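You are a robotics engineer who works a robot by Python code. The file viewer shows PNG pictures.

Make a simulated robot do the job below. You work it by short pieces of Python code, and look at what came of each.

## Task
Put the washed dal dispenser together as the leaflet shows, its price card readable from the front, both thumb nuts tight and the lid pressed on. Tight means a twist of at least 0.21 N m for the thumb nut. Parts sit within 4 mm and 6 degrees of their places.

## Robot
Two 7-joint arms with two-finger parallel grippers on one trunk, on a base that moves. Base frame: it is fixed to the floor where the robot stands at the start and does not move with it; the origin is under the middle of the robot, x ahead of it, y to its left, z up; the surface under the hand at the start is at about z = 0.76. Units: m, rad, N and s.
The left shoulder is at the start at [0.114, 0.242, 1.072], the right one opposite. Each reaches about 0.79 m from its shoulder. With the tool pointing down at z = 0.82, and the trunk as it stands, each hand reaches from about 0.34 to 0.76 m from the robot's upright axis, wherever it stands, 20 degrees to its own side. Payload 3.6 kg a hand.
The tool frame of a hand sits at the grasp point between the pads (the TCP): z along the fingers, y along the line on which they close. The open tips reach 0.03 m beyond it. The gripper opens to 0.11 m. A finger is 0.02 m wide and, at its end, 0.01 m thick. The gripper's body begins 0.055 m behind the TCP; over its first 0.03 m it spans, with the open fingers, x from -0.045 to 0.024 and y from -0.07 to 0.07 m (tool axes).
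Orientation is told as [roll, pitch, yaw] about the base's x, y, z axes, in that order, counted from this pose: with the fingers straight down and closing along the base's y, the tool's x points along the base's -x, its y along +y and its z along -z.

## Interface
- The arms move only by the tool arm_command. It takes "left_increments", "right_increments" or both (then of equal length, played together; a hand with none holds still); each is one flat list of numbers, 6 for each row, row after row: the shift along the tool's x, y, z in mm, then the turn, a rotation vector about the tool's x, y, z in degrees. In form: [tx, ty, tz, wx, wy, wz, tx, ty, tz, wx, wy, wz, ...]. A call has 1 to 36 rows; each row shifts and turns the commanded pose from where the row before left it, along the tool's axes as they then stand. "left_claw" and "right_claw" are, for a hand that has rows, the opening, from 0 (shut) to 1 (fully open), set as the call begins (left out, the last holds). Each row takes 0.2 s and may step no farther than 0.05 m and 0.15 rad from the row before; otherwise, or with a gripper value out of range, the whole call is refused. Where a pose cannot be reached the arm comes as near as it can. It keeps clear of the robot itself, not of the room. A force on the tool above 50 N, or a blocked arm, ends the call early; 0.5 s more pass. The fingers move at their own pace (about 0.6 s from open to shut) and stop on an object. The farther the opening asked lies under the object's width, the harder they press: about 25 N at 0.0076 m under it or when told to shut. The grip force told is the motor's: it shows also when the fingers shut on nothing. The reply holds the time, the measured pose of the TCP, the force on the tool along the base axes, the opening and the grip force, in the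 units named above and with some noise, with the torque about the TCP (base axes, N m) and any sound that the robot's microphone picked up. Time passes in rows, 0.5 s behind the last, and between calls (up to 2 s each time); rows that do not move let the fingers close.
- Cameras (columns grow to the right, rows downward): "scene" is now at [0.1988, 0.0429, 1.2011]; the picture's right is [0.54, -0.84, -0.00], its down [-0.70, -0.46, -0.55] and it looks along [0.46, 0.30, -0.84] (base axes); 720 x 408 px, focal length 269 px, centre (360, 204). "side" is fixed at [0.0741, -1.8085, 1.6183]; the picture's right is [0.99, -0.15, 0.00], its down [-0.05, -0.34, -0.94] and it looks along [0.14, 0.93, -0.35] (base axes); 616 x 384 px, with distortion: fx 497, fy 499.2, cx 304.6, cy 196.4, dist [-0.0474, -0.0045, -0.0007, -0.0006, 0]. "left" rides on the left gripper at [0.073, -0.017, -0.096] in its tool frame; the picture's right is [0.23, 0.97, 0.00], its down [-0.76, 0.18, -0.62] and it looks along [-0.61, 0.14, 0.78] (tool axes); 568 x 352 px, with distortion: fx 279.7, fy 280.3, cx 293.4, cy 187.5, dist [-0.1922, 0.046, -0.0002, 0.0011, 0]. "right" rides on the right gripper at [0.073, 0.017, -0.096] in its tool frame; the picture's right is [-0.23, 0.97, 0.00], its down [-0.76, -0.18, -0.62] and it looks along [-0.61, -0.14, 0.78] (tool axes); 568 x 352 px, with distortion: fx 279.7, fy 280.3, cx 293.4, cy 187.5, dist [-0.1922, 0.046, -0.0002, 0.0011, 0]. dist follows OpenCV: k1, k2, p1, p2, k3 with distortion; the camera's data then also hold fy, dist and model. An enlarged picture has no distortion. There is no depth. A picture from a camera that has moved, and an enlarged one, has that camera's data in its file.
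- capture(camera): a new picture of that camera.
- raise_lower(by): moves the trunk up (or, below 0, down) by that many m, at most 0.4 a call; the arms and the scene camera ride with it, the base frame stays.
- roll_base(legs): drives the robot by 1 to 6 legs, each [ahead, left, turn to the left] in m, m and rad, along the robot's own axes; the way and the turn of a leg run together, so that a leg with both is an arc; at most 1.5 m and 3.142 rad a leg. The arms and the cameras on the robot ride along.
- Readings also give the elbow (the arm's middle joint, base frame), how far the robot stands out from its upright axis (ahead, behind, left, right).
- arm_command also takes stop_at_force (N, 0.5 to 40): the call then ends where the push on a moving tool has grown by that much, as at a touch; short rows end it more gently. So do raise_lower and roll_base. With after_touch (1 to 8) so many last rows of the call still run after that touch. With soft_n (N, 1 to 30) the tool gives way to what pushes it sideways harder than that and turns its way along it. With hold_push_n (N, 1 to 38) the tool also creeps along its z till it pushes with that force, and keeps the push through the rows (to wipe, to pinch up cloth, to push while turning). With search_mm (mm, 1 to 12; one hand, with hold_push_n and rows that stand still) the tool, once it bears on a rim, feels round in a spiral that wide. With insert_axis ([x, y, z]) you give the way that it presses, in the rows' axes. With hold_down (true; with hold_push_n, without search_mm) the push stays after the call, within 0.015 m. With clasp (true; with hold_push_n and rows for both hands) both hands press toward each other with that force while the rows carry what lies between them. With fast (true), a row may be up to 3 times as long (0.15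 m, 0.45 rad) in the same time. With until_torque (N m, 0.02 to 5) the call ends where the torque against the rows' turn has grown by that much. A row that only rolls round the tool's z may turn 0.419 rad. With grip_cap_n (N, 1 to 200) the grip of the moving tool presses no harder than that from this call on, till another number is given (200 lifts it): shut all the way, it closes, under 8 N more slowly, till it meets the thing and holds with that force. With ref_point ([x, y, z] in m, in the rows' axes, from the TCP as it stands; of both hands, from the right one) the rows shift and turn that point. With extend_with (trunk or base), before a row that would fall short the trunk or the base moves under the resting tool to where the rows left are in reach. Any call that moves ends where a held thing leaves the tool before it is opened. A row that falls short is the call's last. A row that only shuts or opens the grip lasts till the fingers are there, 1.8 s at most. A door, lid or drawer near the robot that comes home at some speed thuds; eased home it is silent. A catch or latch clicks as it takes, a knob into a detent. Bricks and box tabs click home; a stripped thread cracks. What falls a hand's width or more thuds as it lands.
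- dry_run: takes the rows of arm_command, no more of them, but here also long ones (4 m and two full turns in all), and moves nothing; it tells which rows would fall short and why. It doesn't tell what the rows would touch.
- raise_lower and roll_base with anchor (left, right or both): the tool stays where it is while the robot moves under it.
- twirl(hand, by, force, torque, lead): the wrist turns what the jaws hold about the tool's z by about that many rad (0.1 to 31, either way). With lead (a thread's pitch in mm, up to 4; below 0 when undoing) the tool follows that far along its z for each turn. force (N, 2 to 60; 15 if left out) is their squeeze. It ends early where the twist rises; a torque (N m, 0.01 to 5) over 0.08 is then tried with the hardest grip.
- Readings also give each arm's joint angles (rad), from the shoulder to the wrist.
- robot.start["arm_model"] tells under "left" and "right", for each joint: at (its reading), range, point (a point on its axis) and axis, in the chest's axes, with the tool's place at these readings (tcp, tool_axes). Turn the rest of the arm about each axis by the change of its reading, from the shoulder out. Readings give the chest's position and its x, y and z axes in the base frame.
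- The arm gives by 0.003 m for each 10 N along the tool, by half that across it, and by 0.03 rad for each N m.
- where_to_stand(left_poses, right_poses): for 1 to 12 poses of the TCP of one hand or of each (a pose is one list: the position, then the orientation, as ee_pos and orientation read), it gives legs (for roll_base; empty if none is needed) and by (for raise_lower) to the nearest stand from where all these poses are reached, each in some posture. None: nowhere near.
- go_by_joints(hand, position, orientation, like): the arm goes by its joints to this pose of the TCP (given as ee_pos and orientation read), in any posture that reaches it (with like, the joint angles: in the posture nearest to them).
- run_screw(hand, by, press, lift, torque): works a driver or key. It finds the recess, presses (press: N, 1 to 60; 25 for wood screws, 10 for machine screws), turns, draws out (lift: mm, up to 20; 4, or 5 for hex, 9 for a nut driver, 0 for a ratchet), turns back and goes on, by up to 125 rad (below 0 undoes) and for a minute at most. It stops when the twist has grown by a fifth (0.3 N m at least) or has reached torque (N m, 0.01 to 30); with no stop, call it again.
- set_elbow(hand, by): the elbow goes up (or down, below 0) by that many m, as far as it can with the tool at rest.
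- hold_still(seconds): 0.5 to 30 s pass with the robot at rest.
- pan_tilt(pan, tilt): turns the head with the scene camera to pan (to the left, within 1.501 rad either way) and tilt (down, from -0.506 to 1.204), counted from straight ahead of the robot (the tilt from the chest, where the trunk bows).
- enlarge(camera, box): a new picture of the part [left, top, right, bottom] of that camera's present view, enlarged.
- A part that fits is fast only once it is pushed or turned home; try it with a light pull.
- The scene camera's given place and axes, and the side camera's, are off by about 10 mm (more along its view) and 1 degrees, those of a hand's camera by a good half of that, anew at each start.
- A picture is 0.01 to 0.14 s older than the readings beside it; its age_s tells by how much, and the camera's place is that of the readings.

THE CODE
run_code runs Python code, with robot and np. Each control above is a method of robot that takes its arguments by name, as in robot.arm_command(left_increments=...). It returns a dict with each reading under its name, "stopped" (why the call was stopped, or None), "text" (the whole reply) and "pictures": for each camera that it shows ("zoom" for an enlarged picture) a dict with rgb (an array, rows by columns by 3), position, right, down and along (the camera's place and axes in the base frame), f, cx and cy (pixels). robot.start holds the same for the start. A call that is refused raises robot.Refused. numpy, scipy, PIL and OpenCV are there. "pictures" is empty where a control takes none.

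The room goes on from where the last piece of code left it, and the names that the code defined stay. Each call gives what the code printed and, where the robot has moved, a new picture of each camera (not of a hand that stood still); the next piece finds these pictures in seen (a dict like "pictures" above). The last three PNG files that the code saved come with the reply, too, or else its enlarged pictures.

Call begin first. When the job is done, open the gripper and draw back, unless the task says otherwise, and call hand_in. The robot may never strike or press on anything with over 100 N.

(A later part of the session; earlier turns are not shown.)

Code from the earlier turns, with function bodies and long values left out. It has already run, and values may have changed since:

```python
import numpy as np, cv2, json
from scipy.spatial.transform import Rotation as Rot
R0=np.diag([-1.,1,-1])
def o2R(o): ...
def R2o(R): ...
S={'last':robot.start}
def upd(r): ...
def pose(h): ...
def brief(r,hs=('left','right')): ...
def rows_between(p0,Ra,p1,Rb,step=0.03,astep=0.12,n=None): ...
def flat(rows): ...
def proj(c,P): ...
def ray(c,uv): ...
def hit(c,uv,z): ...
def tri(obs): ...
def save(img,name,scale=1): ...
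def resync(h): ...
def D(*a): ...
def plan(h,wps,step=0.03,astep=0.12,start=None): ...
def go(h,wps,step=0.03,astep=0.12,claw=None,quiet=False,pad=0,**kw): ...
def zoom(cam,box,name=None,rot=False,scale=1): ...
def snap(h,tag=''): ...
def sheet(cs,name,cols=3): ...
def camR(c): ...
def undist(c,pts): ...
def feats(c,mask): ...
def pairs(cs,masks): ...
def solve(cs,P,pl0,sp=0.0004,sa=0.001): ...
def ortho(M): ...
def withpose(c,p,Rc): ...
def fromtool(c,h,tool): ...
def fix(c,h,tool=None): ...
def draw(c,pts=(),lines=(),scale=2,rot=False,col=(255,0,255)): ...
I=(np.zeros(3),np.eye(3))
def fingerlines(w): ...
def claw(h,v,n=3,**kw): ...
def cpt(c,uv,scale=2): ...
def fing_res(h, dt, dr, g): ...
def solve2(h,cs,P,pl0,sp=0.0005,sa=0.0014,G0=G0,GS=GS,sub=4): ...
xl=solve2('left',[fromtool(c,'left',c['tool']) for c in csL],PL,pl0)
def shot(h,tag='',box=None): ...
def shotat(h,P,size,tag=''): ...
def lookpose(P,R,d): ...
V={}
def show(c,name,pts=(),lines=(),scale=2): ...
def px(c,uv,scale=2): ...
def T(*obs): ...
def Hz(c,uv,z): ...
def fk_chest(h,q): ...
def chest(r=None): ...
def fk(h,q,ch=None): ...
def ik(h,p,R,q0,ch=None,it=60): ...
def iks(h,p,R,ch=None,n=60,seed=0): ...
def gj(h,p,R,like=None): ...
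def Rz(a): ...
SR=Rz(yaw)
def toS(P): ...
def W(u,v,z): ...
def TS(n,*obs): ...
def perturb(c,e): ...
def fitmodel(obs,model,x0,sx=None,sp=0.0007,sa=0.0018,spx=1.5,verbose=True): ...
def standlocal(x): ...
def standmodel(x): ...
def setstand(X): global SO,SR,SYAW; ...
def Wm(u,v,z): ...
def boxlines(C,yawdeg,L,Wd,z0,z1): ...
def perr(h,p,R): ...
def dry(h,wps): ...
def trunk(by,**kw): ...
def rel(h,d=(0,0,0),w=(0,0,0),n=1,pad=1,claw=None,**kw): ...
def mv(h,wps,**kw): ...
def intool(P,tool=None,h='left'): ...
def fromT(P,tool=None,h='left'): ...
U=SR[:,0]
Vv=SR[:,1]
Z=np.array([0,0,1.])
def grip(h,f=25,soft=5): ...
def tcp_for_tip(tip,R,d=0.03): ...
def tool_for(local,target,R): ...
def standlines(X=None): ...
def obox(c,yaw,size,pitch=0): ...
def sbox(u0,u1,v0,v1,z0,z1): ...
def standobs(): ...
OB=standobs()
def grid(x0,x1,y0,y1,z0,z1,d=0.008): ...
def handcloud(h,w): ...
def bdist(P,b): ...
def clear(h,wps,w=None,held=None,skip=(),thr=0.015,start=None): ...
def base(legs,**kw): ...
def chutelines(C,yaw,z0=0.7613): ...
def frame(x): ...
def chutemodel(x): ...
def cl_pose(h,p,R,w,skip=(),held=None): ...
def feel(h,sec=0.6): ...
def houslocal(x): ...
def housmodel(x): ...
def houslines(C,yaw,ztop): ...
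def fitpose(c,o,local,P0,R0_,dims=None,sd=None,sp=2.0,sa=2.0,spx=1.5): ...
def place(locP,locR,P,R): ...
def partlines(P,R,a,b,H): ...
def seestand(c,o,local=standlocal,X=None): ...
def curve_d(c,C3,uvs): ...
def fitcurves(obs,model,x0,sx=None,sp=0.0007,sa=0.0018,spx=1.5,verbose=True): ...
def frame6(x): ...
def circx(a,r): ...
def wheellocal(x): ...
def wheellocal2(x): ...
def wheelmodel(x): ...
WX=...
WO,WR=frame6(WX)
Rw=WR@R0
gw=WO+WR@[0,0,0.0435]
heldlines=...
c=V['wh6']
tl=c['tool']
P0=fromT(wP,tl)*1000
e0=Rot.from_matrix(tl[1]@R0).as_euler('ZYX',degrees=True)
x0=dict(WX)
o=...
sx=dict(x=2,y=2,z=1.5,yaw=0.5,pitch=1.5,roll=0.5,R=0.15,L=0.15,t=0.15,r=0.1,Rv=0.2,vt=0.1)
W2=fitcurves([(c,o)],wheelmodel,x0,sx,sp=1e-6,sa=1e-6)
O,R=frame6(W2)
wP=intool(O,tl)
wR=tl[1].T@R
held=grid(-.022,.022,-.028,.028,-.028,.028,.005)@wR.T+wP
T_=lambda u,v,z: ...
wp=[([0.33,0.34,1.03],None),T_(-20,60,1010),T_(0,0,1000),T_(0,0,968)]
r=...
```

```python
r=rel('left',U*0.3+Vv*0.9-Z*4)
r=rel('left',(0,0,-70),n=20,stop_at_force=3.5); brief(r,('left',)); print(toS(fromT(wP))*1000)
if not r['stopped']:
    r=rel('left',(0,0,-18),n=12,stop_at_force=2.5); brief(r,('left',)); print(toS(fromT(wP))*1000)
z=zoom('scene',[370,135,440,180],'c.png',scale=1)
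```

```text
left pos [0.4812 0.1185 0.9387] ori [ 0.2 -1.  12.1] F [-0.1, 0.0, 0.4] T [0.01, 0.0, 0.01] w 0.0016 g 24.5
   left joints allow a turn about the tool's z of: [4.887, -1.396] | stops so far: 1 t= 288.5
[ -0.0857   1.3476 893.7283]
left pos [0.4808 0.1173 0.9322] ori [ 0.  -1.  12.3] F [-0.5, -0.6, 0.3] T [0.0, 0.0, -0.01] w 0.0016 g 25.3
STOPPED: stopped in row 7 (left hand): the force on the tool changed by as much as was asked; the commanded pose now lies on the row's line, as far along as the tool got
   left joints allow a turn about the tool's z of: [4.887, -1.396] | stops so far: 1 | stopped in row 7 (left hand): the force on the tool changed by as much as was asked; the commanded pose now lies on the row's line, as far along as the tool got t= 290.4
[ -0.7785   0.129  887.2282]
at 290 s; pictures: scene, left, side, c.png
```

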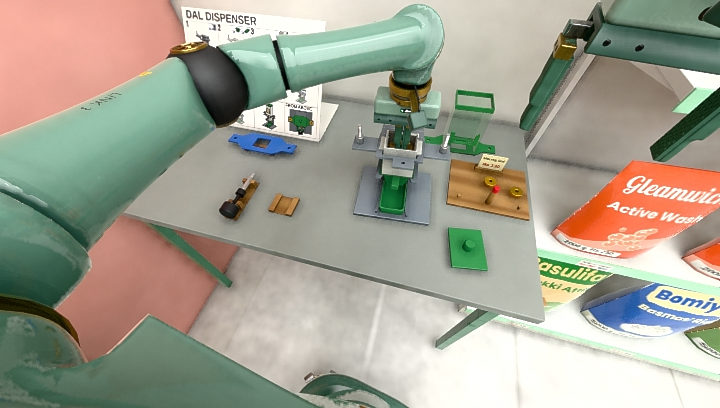

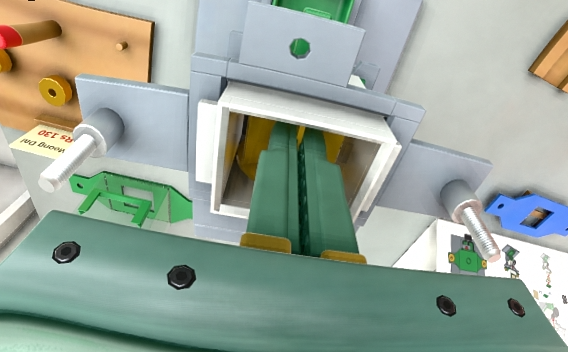

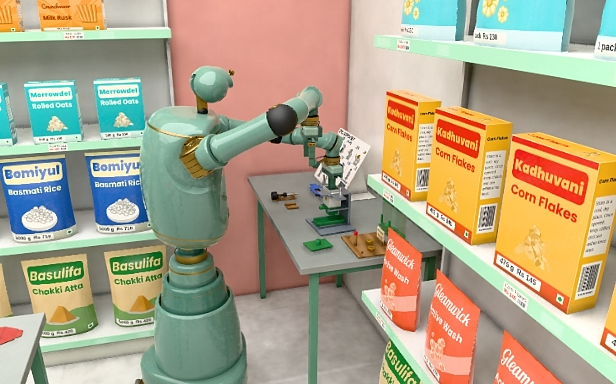

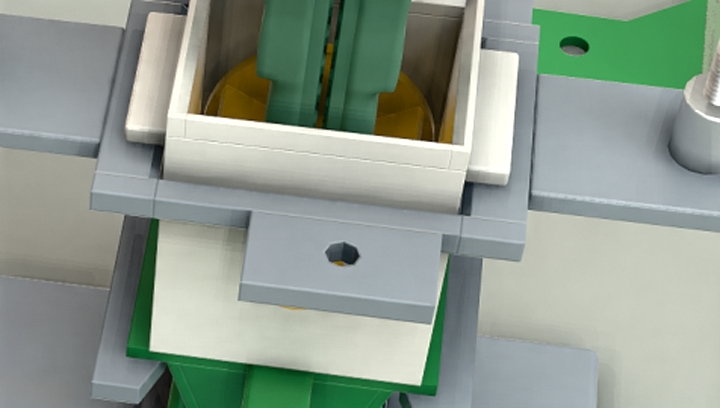

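```python
r=rel('left',(0,0,-0.7))
r=claw('left',0.08,n=4); print(r['left_grip_width'])
r=rel('left',(0,0,60),n=8); 
r=mv('left',[(Wm(-5,0,1040),D(0,8,SYAW))],claw=1.0,fine=0,pad=4)
V['wh8']=shotat('left',Wm(0,0,915),0.11); show(V['wh8'],'a.png')
Rf=D(0,-52,SYAW)
wp=[(Wm(-110,0,1020),D(0,-10,SYAW)),(Wm(-120,0,950),D(0,-35,SYAW)),(Wm(-85,10,905),Rf)]
if clear('left',wp)>0.012 and dry('left',wp):
    r=mv('left',wp,step=0.02,pad=3,fine=0)
    V['f1']=shotat('left',Wm(-27,0,886),0.1); show(V['f1'],'b.png',lines=[circx(-26.8,6.5)@SR.T/1000+Wm(0,0,886)])
    V['f1z']=shotat('left',Wm(-27,0,886),0.03); show(V['f1z'],'c.png')
```

```text
0.0087
left pos [0.4758 0.1164 1.0409] ori [-0.4  7.9 12.3] F [0.1, 0.9, -0.5] T [-0.01, -0.01, -0.01] w 0.1101 g 0.0
   left joints allow a turn about the tool's z of: [5.236, -1.571] | stops so far: 1 t= 295.2
   err [-1.5  0.2  0.9] [-0.37 -0.18 -0.01] q [1.756, 0.304, -1.44, 1.094, 2.442, -2.217, 1.815]
close: {}
every row is in reach
left pos [0.397  0.111  0.9072] ori [  0.7 -52.   12.1] F [-0.2, -0.3, 0.9] T [-0.01, -0.03, 0.01] w 0.1101 g 0.1
   left joints allow a turn about the tool's z of: [6.109, -1.92] | stops so far: 1 t= 298.5
   err [-0.   2.2  2.2] [0.44 0.13 0.35] q [1.473, 0.468, -1.845, 2.066, 1.038, -2.077, 2.646]
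at 299 s; pictures: scene, left, side, a.png, b.png, c.png
```

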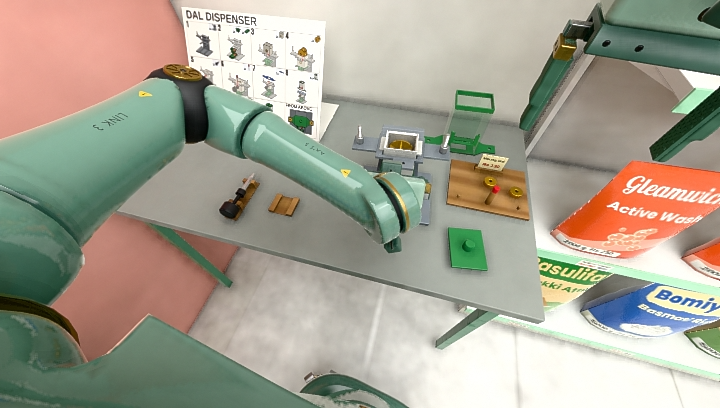

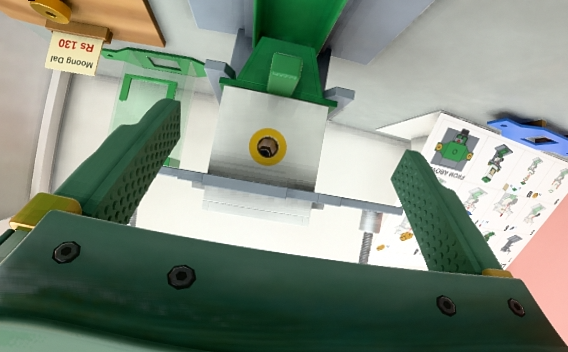

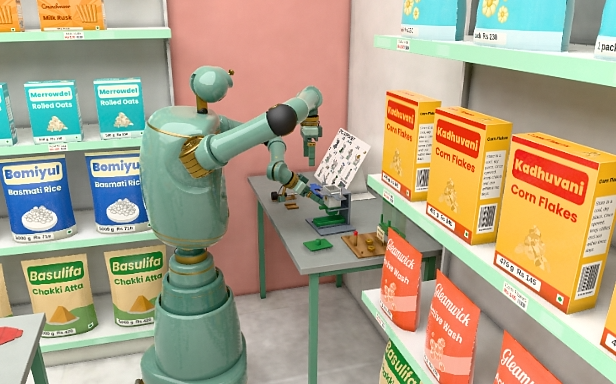

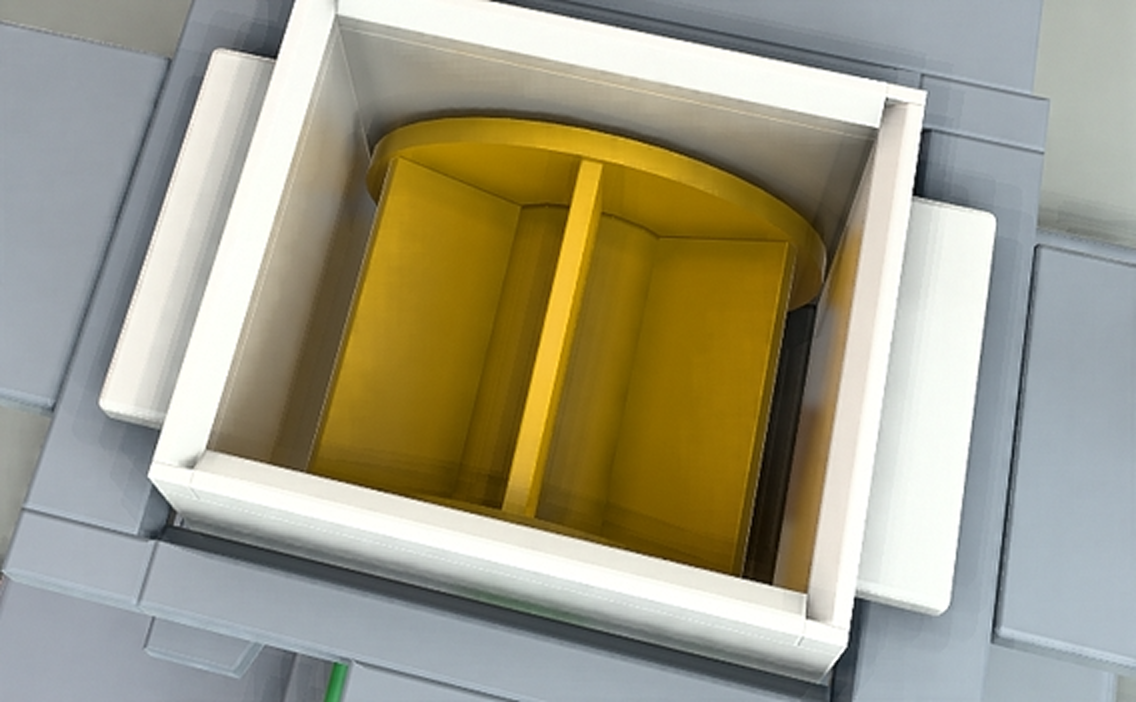

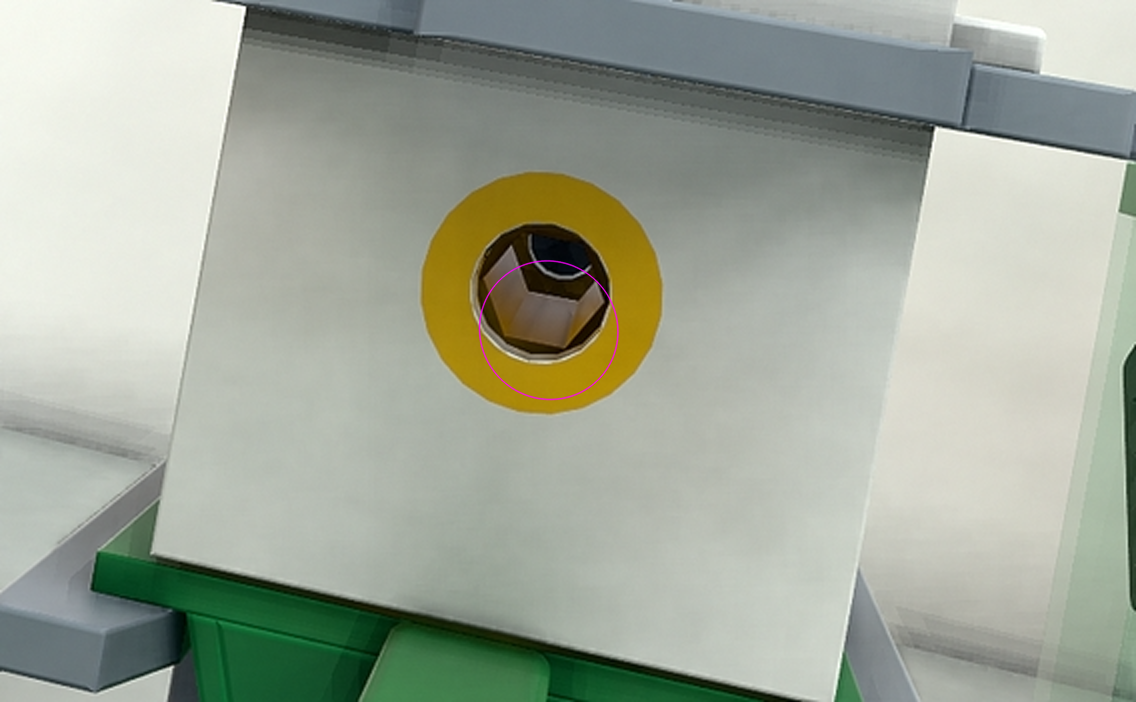

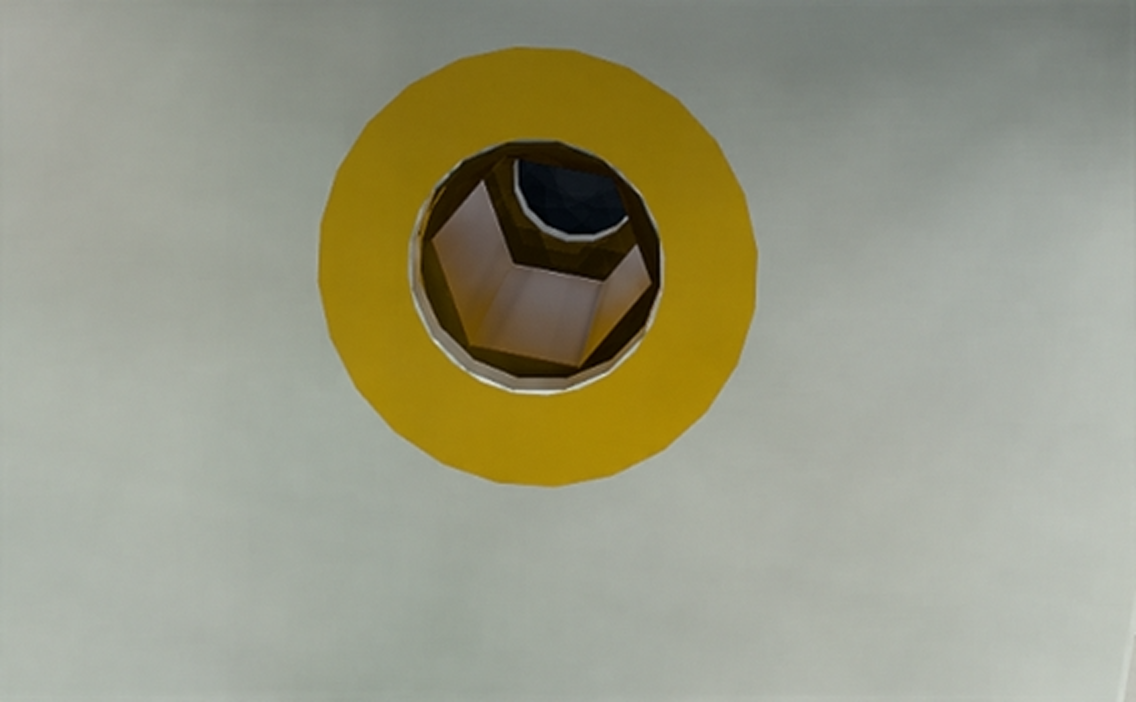

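```python
def hitplane(c,uv,P,n):
    d=ray(c,px(c,uv)); return c['position']+d*((np.array(P)-c['position'])@n)/(d@n)
print(toS(hitplane(V['f1z'],(538,267),Wm(-26.8,0,0),U))*1000)
print([np.round(toS(hitplane(V['f1'],uv,Wm(-26.8,0,0),U))*1000,1) for uv in [(151,553),(245,8),(933,130),(836,700)]])
print([np.round(toS(hitplane(V['f1z'],uv,Wm(-19,0,0),U))*1000,1) for uv in [(432,241),(471,343),(578,367),(651,284)]])
wp=[(Wm(-130,0,960),D(0,-25,SYAW)),([0.33,0.30,0.97],D(0,0,5)),([0.335,0.462,0.92],D(0,12,-5))]
clear('left',wp)
r=mv('left',wp,fine=0,pad=3)
V['s4']=shotat('left',[0.325,0.46,0.79],0.26); show(V['s4'],'a.png')
wp=[([0.33,0.42,0.92],D(0,-10,40)),([0.33,0.385,0.875],D(0,-25,80))]
if clear('left',wp)>0.012 and dry('left',wp):
    r=mv('left',wp,fine=0,pad=3)
    V['s5']=shotat('left',[0.325,0.46,0.79],0.17); show(V['s5'],'b.png')
```

```text
[-26.8      1.2229 889.2894]
[array([-26.8,  34. , 857.3]), array([-26.8,  34.1, 911. ]), array([-26.8, -31.4, 910.8]), array([-26.8, -31.6, 857.8])]
[array([-19. ,   7.4, 888.6]), array([-19. ,   4.3, 883.5]), array([-19. ,  -1.6, 883.4]), array([-19. ,  -4.7, 888.6])]
close: {}
left pos [0.3365 0.4611 0.9132] ori [-0.1 12.  -5.3] F [-0.5, 0.3, -0.1] T [-0.01, -0.02, 0.01] w 0.1101 g 0.0
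   left joints allow a turn about the tool's z of: [4.014, -2.094] | stops so far: 1 t= 302.8
   err [ 1.5 -0.9 -6.8] [-0.11 -0.01 -0.3 ] q [1.431, 1.237, -1.436, 1.578, 2.189, -1.998, 0.909]
close: {}
every row is in reach
left pos [0.33   0.3855 0.8791] ori [  0.1 -24.8  80.2] F [0.3, 0.6, 0.8] T [0.03, 0.03, 0.0] w 0.1101 g 0.0
   left joints allow a turn about the tool's z of: [5.934, 0.0] | stops so far: 1 t= 306.5
   err [0.  0.5 4.1] [-0.24  0.09  0.24] q [1.424, 1.129, -1.623, 2.016, 1.66, -2.005, 3.014]
at 307 s; pictures: scene, left, side, a.png, b.png
```

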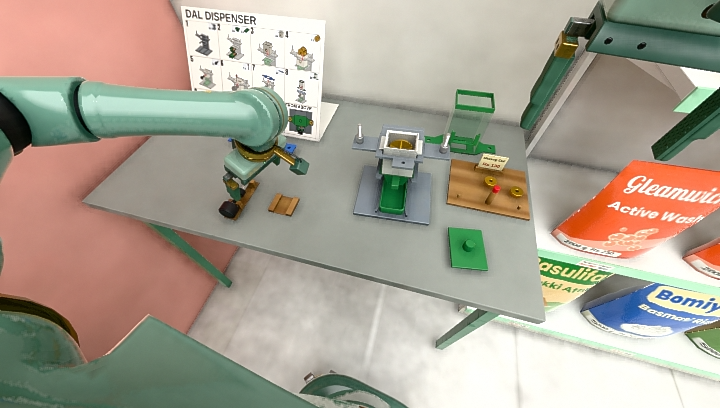

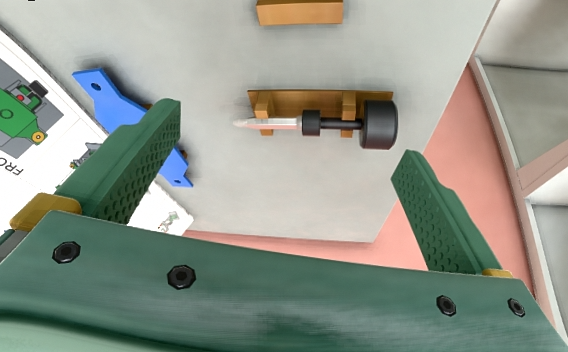

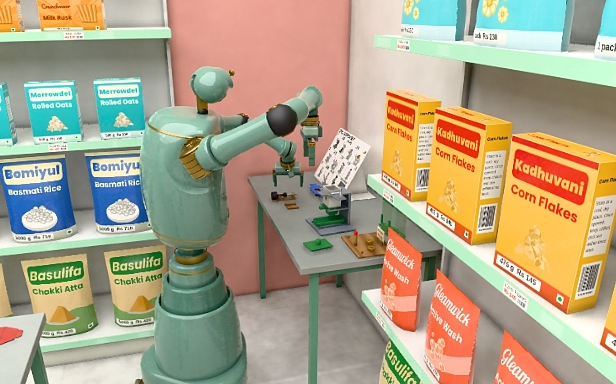

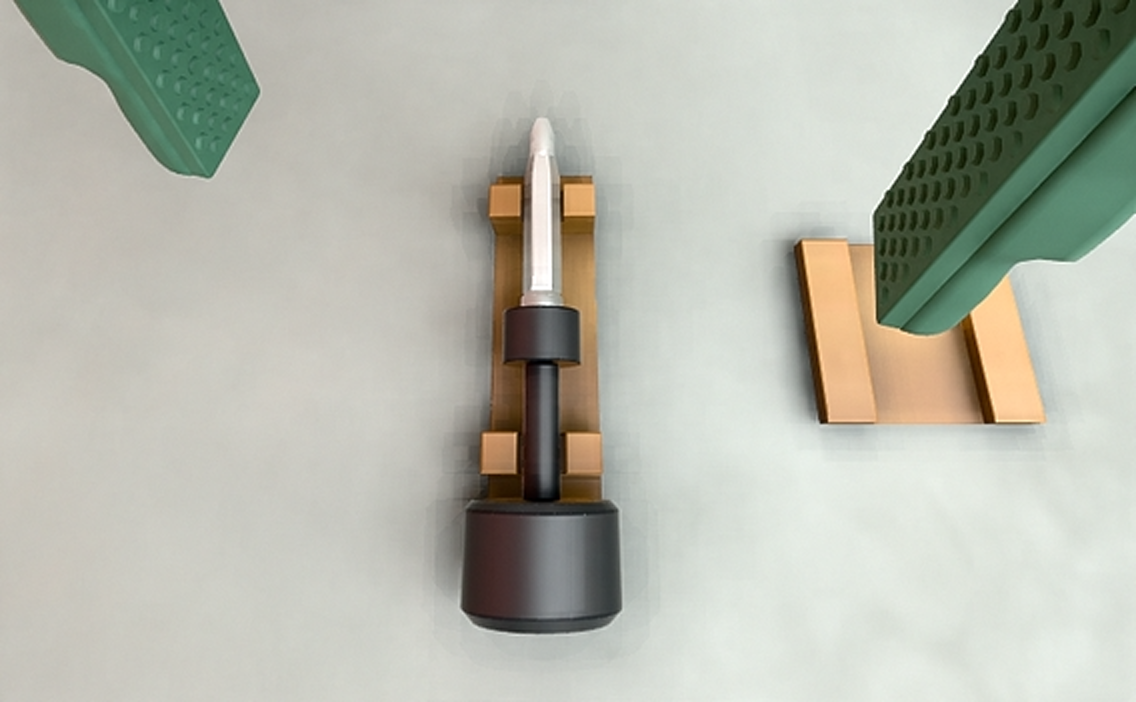

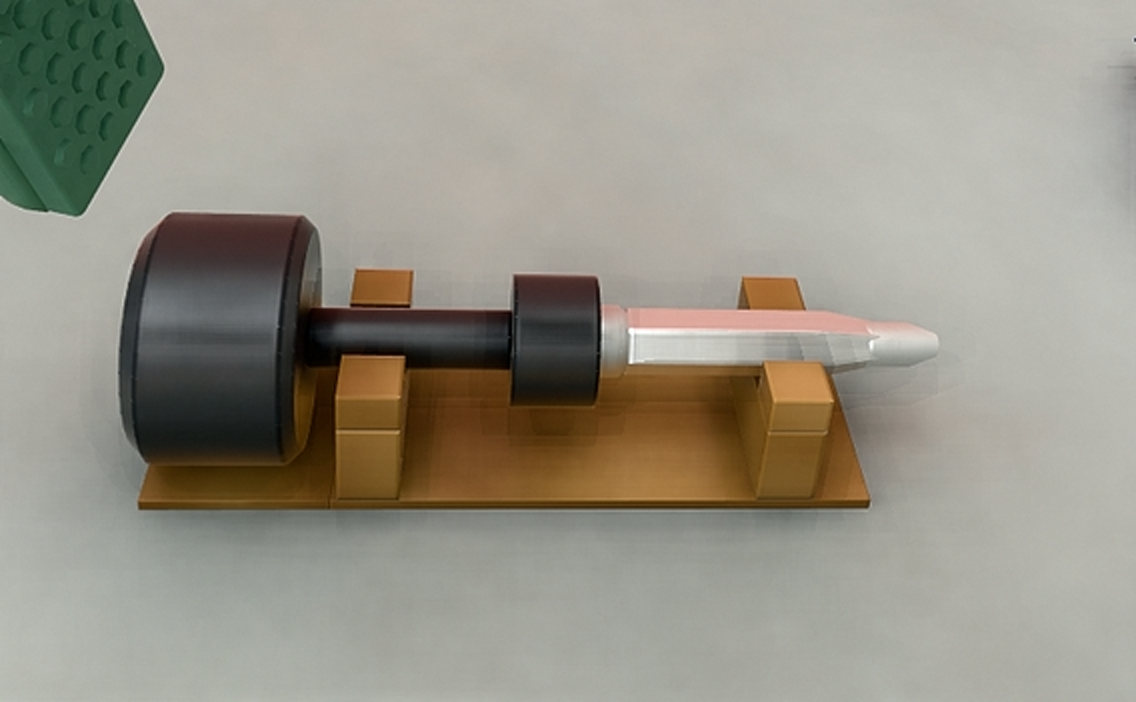

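```python
def shaftlocal(x):
    return dict(cF=circx(0,x['Rc']),cB=circx(-x['lc'],x['Rc']),kF=circx(-x['k0'],x['Rk']),kB=circx(-x['k1'],x['Rk']),tip=np.array([x['lt'],0,0]),
      hl=np.array([[5,2.75,4.75],[35,2.75,4.75]]),hr=np.array([[5,-2.75,4.75],[35,-2.75,4.75]]),tipc=circx(x['lt']-0.3,2.0))
def shaftmodel(x):
    O,R=frame6(x); return {k:O+np.array(v)@R.T/1000 for k,v in shaftlocal(x).items()}
o4=dict(cF=[(542,307),(505,315),(580,315)],cB=[(503,362),(581,362),(542,359)],kF=[(542,516),(466,509),(619,509)],kB=[(461,606),(623,606),(542,621)],tip=(542,119))
o5=dict(cF=[(597,277),(601,340),(596,404)],cB=[(514,276),(510,340),(513,403)],kF=[(303,215),(280,340),(283,464)],kB=[(172,213),(134,340),(146,462)],tip=(939,345),hr=[(640,328),(780,332)])
P,e=T((V['s4'],(542,119)),(V['s5'],(939,345))); print(P,e)
P2,e=T((V['s4'],(542,312)),(V['s5'],(599,340))); print(P2,e)
d=P-P2
KX=fitcurves([(V['s4'],o4),(V['s5'],o5)],shaftmodel,dict(x=P2[0]*1000,y=P2[1]*1000,z=P2[2]*1000,yaw=np.degrees(np.arctan2(d[1],d[0])),pitch=0,roll=0,Rc=10.5,lc=14,k0=50,k1=72,Rk=20,lt=58),dict(roll=10))
show(V['s5'],'a.png',lines=[v for v in shaftmodel(KX).values() if v.ndim>1]); show(V['s2z'],'b.png',lines=[v for v in shaftmodel(KX).values() if v.ndim>1])
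```

```text
[0.3877 0.4724 0.7827] [0.7, 0.7]
[0.3288 0.4647 0.7829] [0.8, 0.8]
{'x': (328.27, 0.58), 'y': (464.46, 0.81), 'z': (782.66, 1.25), 'yaw': (7.45, 0.21), 'pitch': (-0.23, 0.28), 'roll': (-2.14, 2.77), 'Rc': (11.27, 0.42), 'lc': (13.52, 0.2), 'k0': (48.83, 0.34), 'k1': (69.48, 0.45), 'Rk': (19.88, 0.22), 'lt': (59.95, 0.48)}
 view err mm [ 0.45 -0.06  0.32] rms 0.6 {}
 view err mm [-0.45  0.06 -0.32] rms 0.7 {}
at 307 s; pictures: a.png, b.png
```

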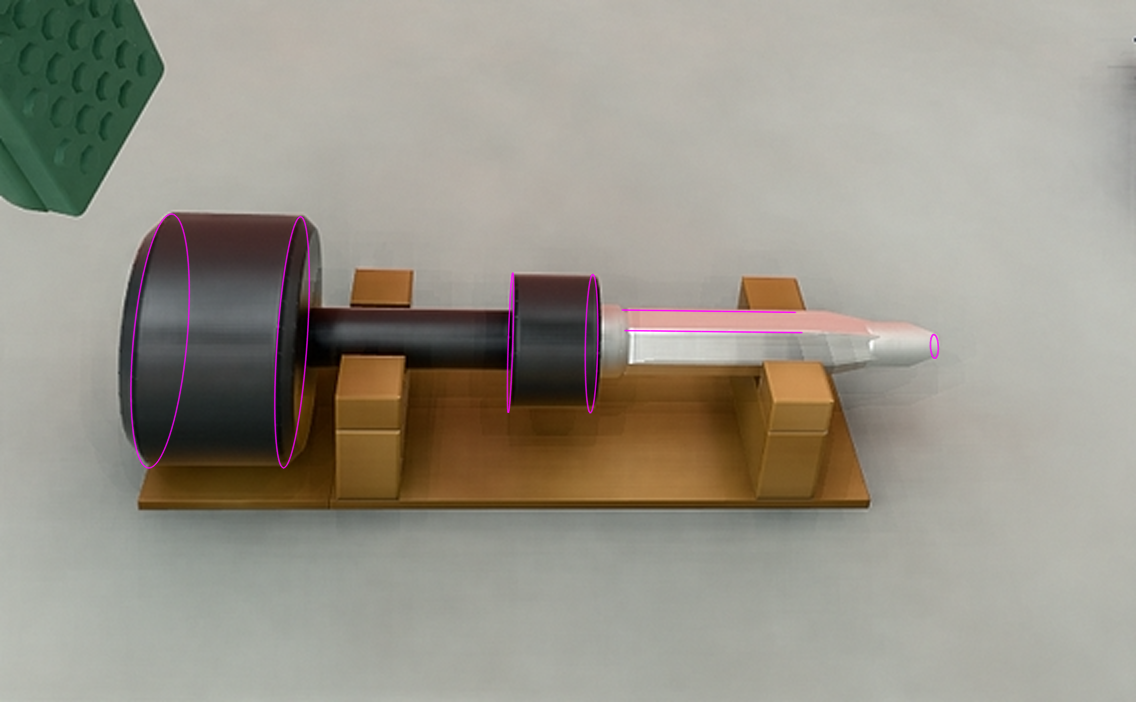

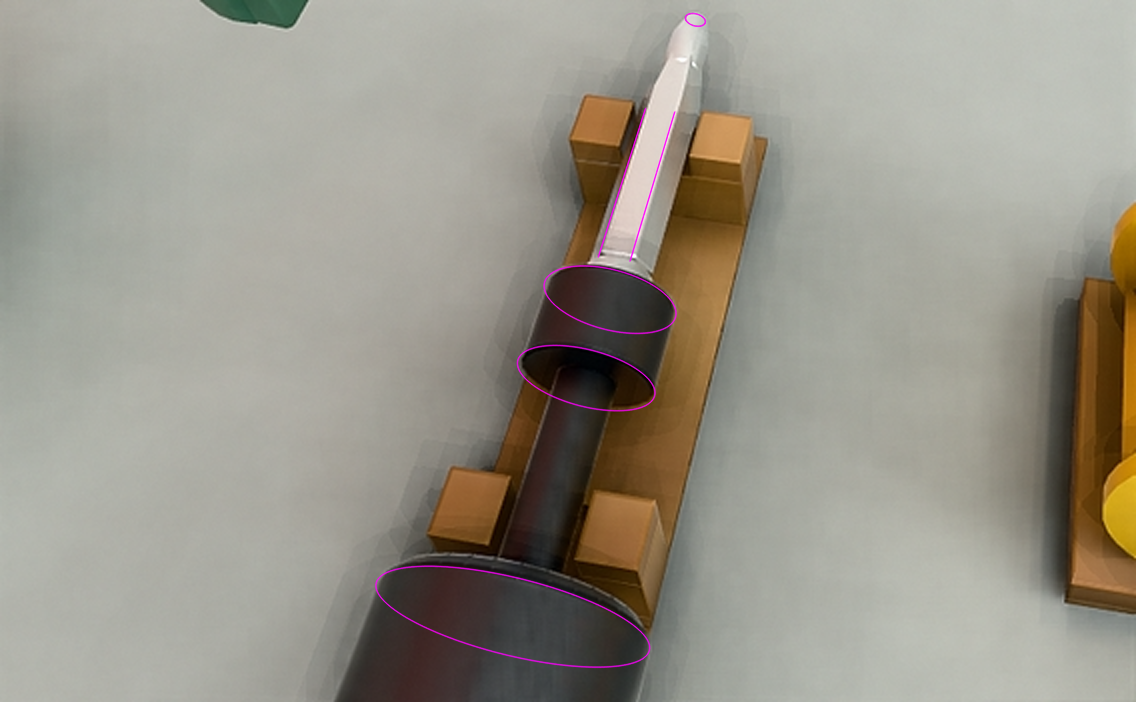

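```python
KX['roll']=0; KX['pitch']=0
KO,KR=frame6(KX); Rk=D(0,-30,KX['yaw'])
gk=tcp_for_tip(KO+KR@[-0.0592,0,0],Rk,0.019)
wp=[([0.30,0.42,0.92],D(0,-15,40)),(gk+Z*0.07,Rk),(gk+Z*0.035,Rk)]
clear('left',wp+[(gk,None)],w=0.06,skip=(('fing','shaft'),))
if dry('left',wp+[(gk,None)]):
    r=mv('left',wp,claw=0.54,pad=2)
    V['s6']=shot('left',box=[200,30,420,200]); show(V['s6'],'a.png',lines=[v for v in shaftmodel(KX).values() if v.ndim>1])
```

```text
close: {'fing-table': (7, 3, 1.0)}
every row is in reach
left pos [0.2599 0.4565 0.8331] ori [  0.1 -30.5   7.3] F [0.5, 1.0, 0.2] T [0.02, 0.01, 0.0] w 0.0592 g 0.0
   left joints allow a turn about the tool's z of: [4.363, -1.571] | stops so far: 1 t= 311.0
   err [-0.3  0.9 -1. ] [ 0.11 -0.47 -0.14] q [1.157, 1.688, -1.738, 2.18, 0.723, -0.74, 1.393]
at 311 s; pictures: scene, left, side, a.png
```

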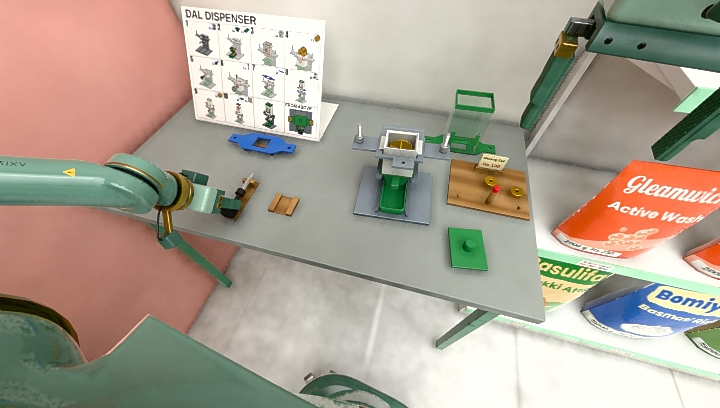

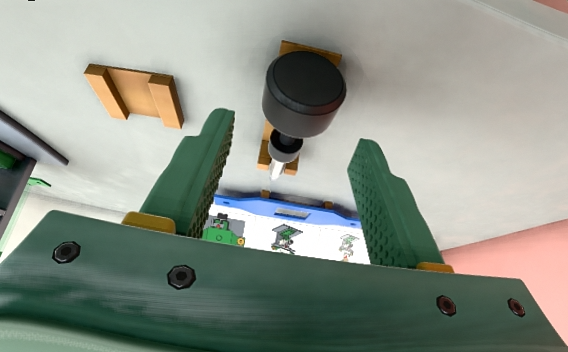

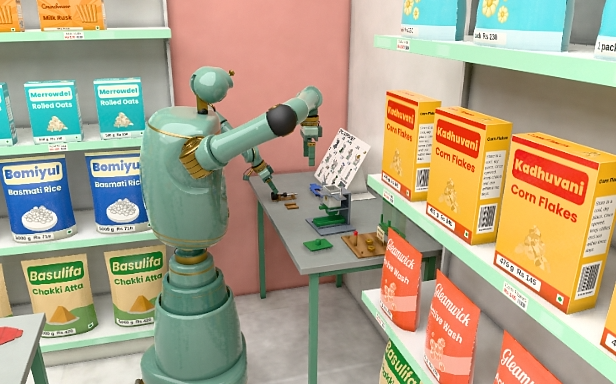

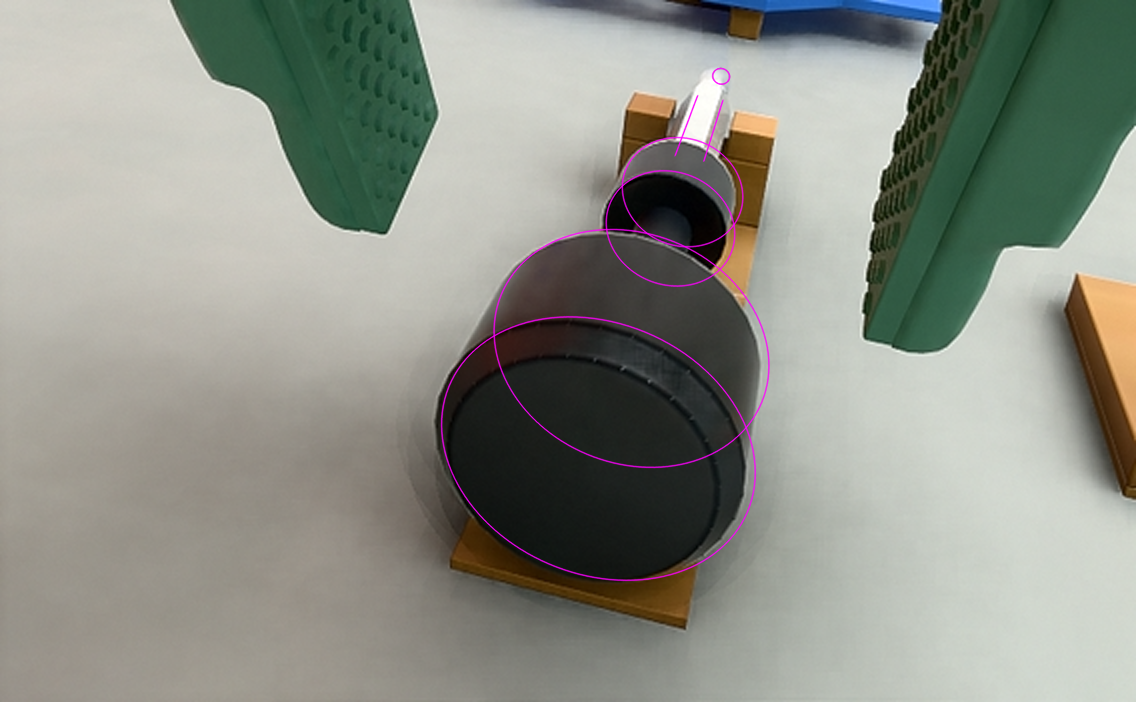

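```python
r=mv('left',[(gk+[0,0.0008,0],Rk)],step=0.008,claw=0.45,stop_at_force=4,fine=0)
r=grip('left',45,soft=4)
Ptool=pose('left'); kP=intool(KO+[0,0.0008,0],Ptool); kR=Ptool[1].T@KR
r=rel('left',(0,0,50),n=8,pad=2); brief(r,('left',))
kl=lambda X=None:{k:v for k,v in shaftlocal(X or KX).items() if v.ndim>1}
V['s7']=shot('left',box=[220,70,380,230]); show(V['s7'],'a.png',lines=heldlines(kl(),kP,kR)); show(V['s7'],'b.png')
```

```text
left pos [0.2621 0.4518 0.7982] ori [ -0.3 -29.8   7.4] F [-0.2, 0.9, 0.2] T [-0.01, 0.02, -0.03] w 0.0491 g 0.0
   left joints allow a turn about the tool's z of: [4.538, -1.396] | stops so far: 1 t= 312.8
   err [ 1.9 -4.6 -0.9] [-0.27  0.17 -0.14] q [1.115, 1.6, -1.787, 2.101, 0.583, -0.702, 1.51]
grip 0.0399 -> 0.039 22.9 [0.3, 3.5, 0.0] [0.09, 0.06, 0.04]
left pos [0.2592 0.454  0.8472] ori [ -0.2 -29.7   7.7] F [-0.8, 0.3, -0.1] T [0.0, -0.01, 0.01] w 0.039 g 22.8
   left joints allow a turn about the tool's z of: [4.363, -1.745] | stops so far: 1 t= 318.4
at 318 s; pictures: scene, left, side, a.png, b.png
```

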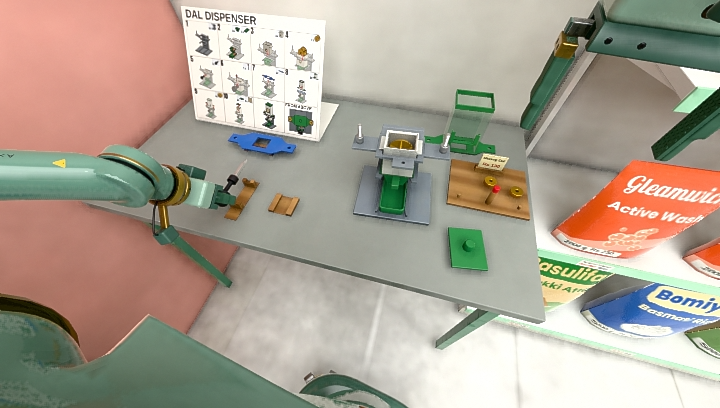

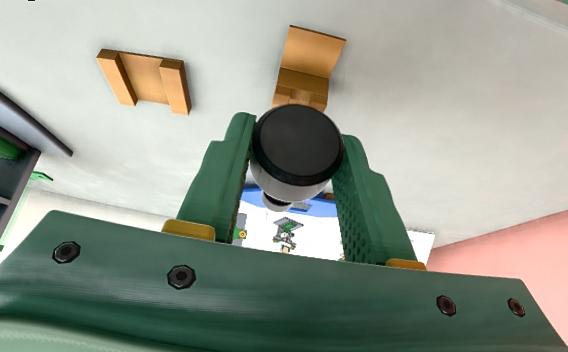

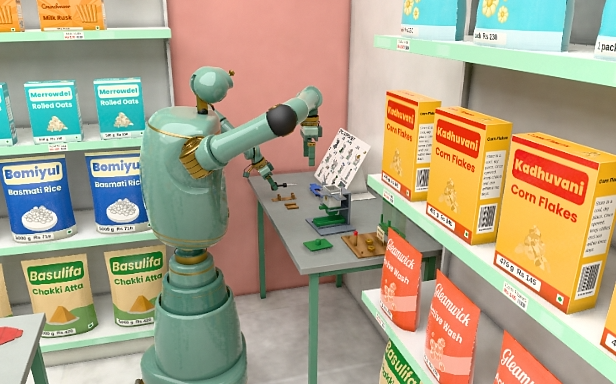

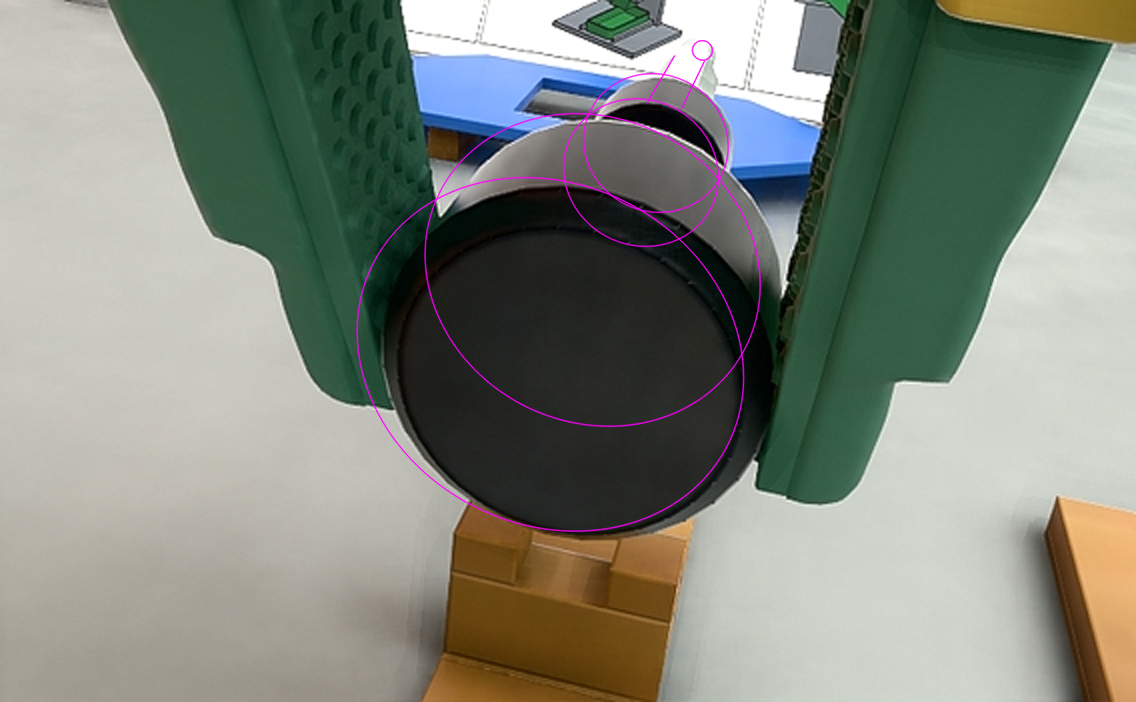

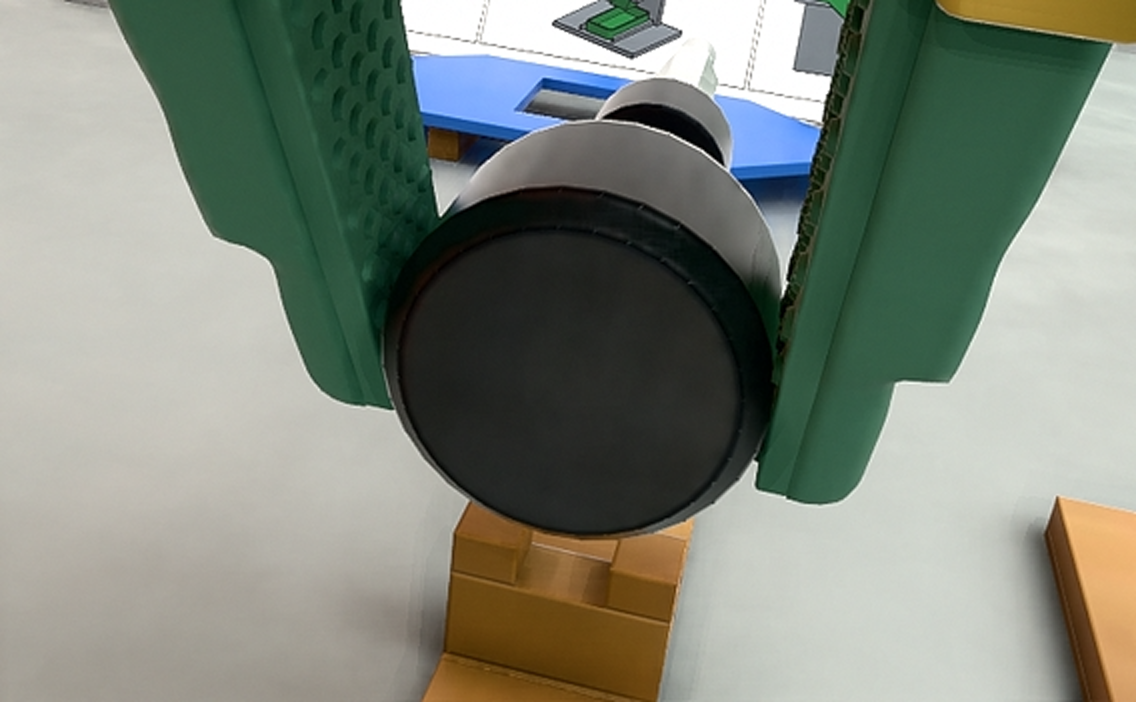

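```python
GL=xl[9:15].copy()
ra=zoom('right',[125,135,220,195]); rb=zoom('right',[365,85,460,145]); wr0=S['last']['right_grip_width']
save(draw(fix(ra,'right',I),lines=fingerlines(wr0)),'a.png'); save(draw(fix(rb,'right',I),lines=fingerlines(wr0)),'b.png')
r=claw('right',0.25,n=4); wr1=r['right_grip_width']; rc=zoom('right',[235,105,340,185]); save(draw(fix(rc,'right',I),lines=fingerlines(wr1)),'c.png')
r=claw('right',1.0,n=4); print(wr0,wr1,r['right_joint angles'])
rposes=[([0.40,0.10,1.12],(0,-25,40)),([0.42,0.18,1.10],(10,-30,35)),([0.44,0.20,1.08],(25,-30,20)),([0.40,0.22,1.14],(20,-20,15)),([0.44,0.15,1.07],(-10,-40,60)),([0.46,0.25,1.10],(30,-15,30))]
dry('right',[(p,D(*o)) for p,o in rposes])
for m,q,e in iks('right',rposes[1][0],D(*rposes[1][1]),n=50)[:8]: print(round(m,2),np.round(q,2),e)
```

```text
0.1097 0.0271 [2.258, 0.49, -1.74, 1.747, -1.714, 1.918, -2.545]
right hand would fall short: row 6 (row 6: joint 7 at its end (1 is at the shoulder); short by 0.068 m and 0.489 rad; no clear posture reaches the last pose from here; it does with the base 0.071 m ahead and 0.071 to the left; it does with the tool turned by [0.279, -0.367, -0.244] rad about the base axes; with extend_with the robot looks for a place from which the rows are in reach)
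0.27 [ 1.83 -0.14 -1.41  1.22  1.82 -1.47  1.15] [ 0.2759 -0.1724  1.2118]
0.24 [ 1.73 -0.16 -1.27  1.22  1.73 -1.61  1.18] [ 0.2764 -0.1661  1.1844]
0.23 [ 1.7  -0.17 -1.23  1.22  1.7  -1.65  1.18] [ 0.2759 -0.1638  1.177 ]
0.23 [ 2.2  -0.17 -1.92  1.22 -1.43  0.99 -2.73] [ 0.2467 -0.1628  1.3045]
0.15 [ 2.36 -0.25 -2.16  1.22 -1.01  0.8  -2.83] [ 0.2209 -0.1417  1.3377]
0.14 [ 1.8  -0.14 -1.37  1.22 -2.24  1.51 -2.86] [ 0.2765 -0.1709  1.2028]
0.1 [ 1.75 -0.15 -1.31  1.22 -2.32  1.57 -2.9 ] [ 0.2766 -0.1681  1.1914]
0.04 [ 1.4  -0.36 -0.77  1.22  1.4  -2.08  1.17] [ 0.2492 -0.1143  1.1026]
at 321 s; pictures: scene, side, a.png, b.png, c.png
```

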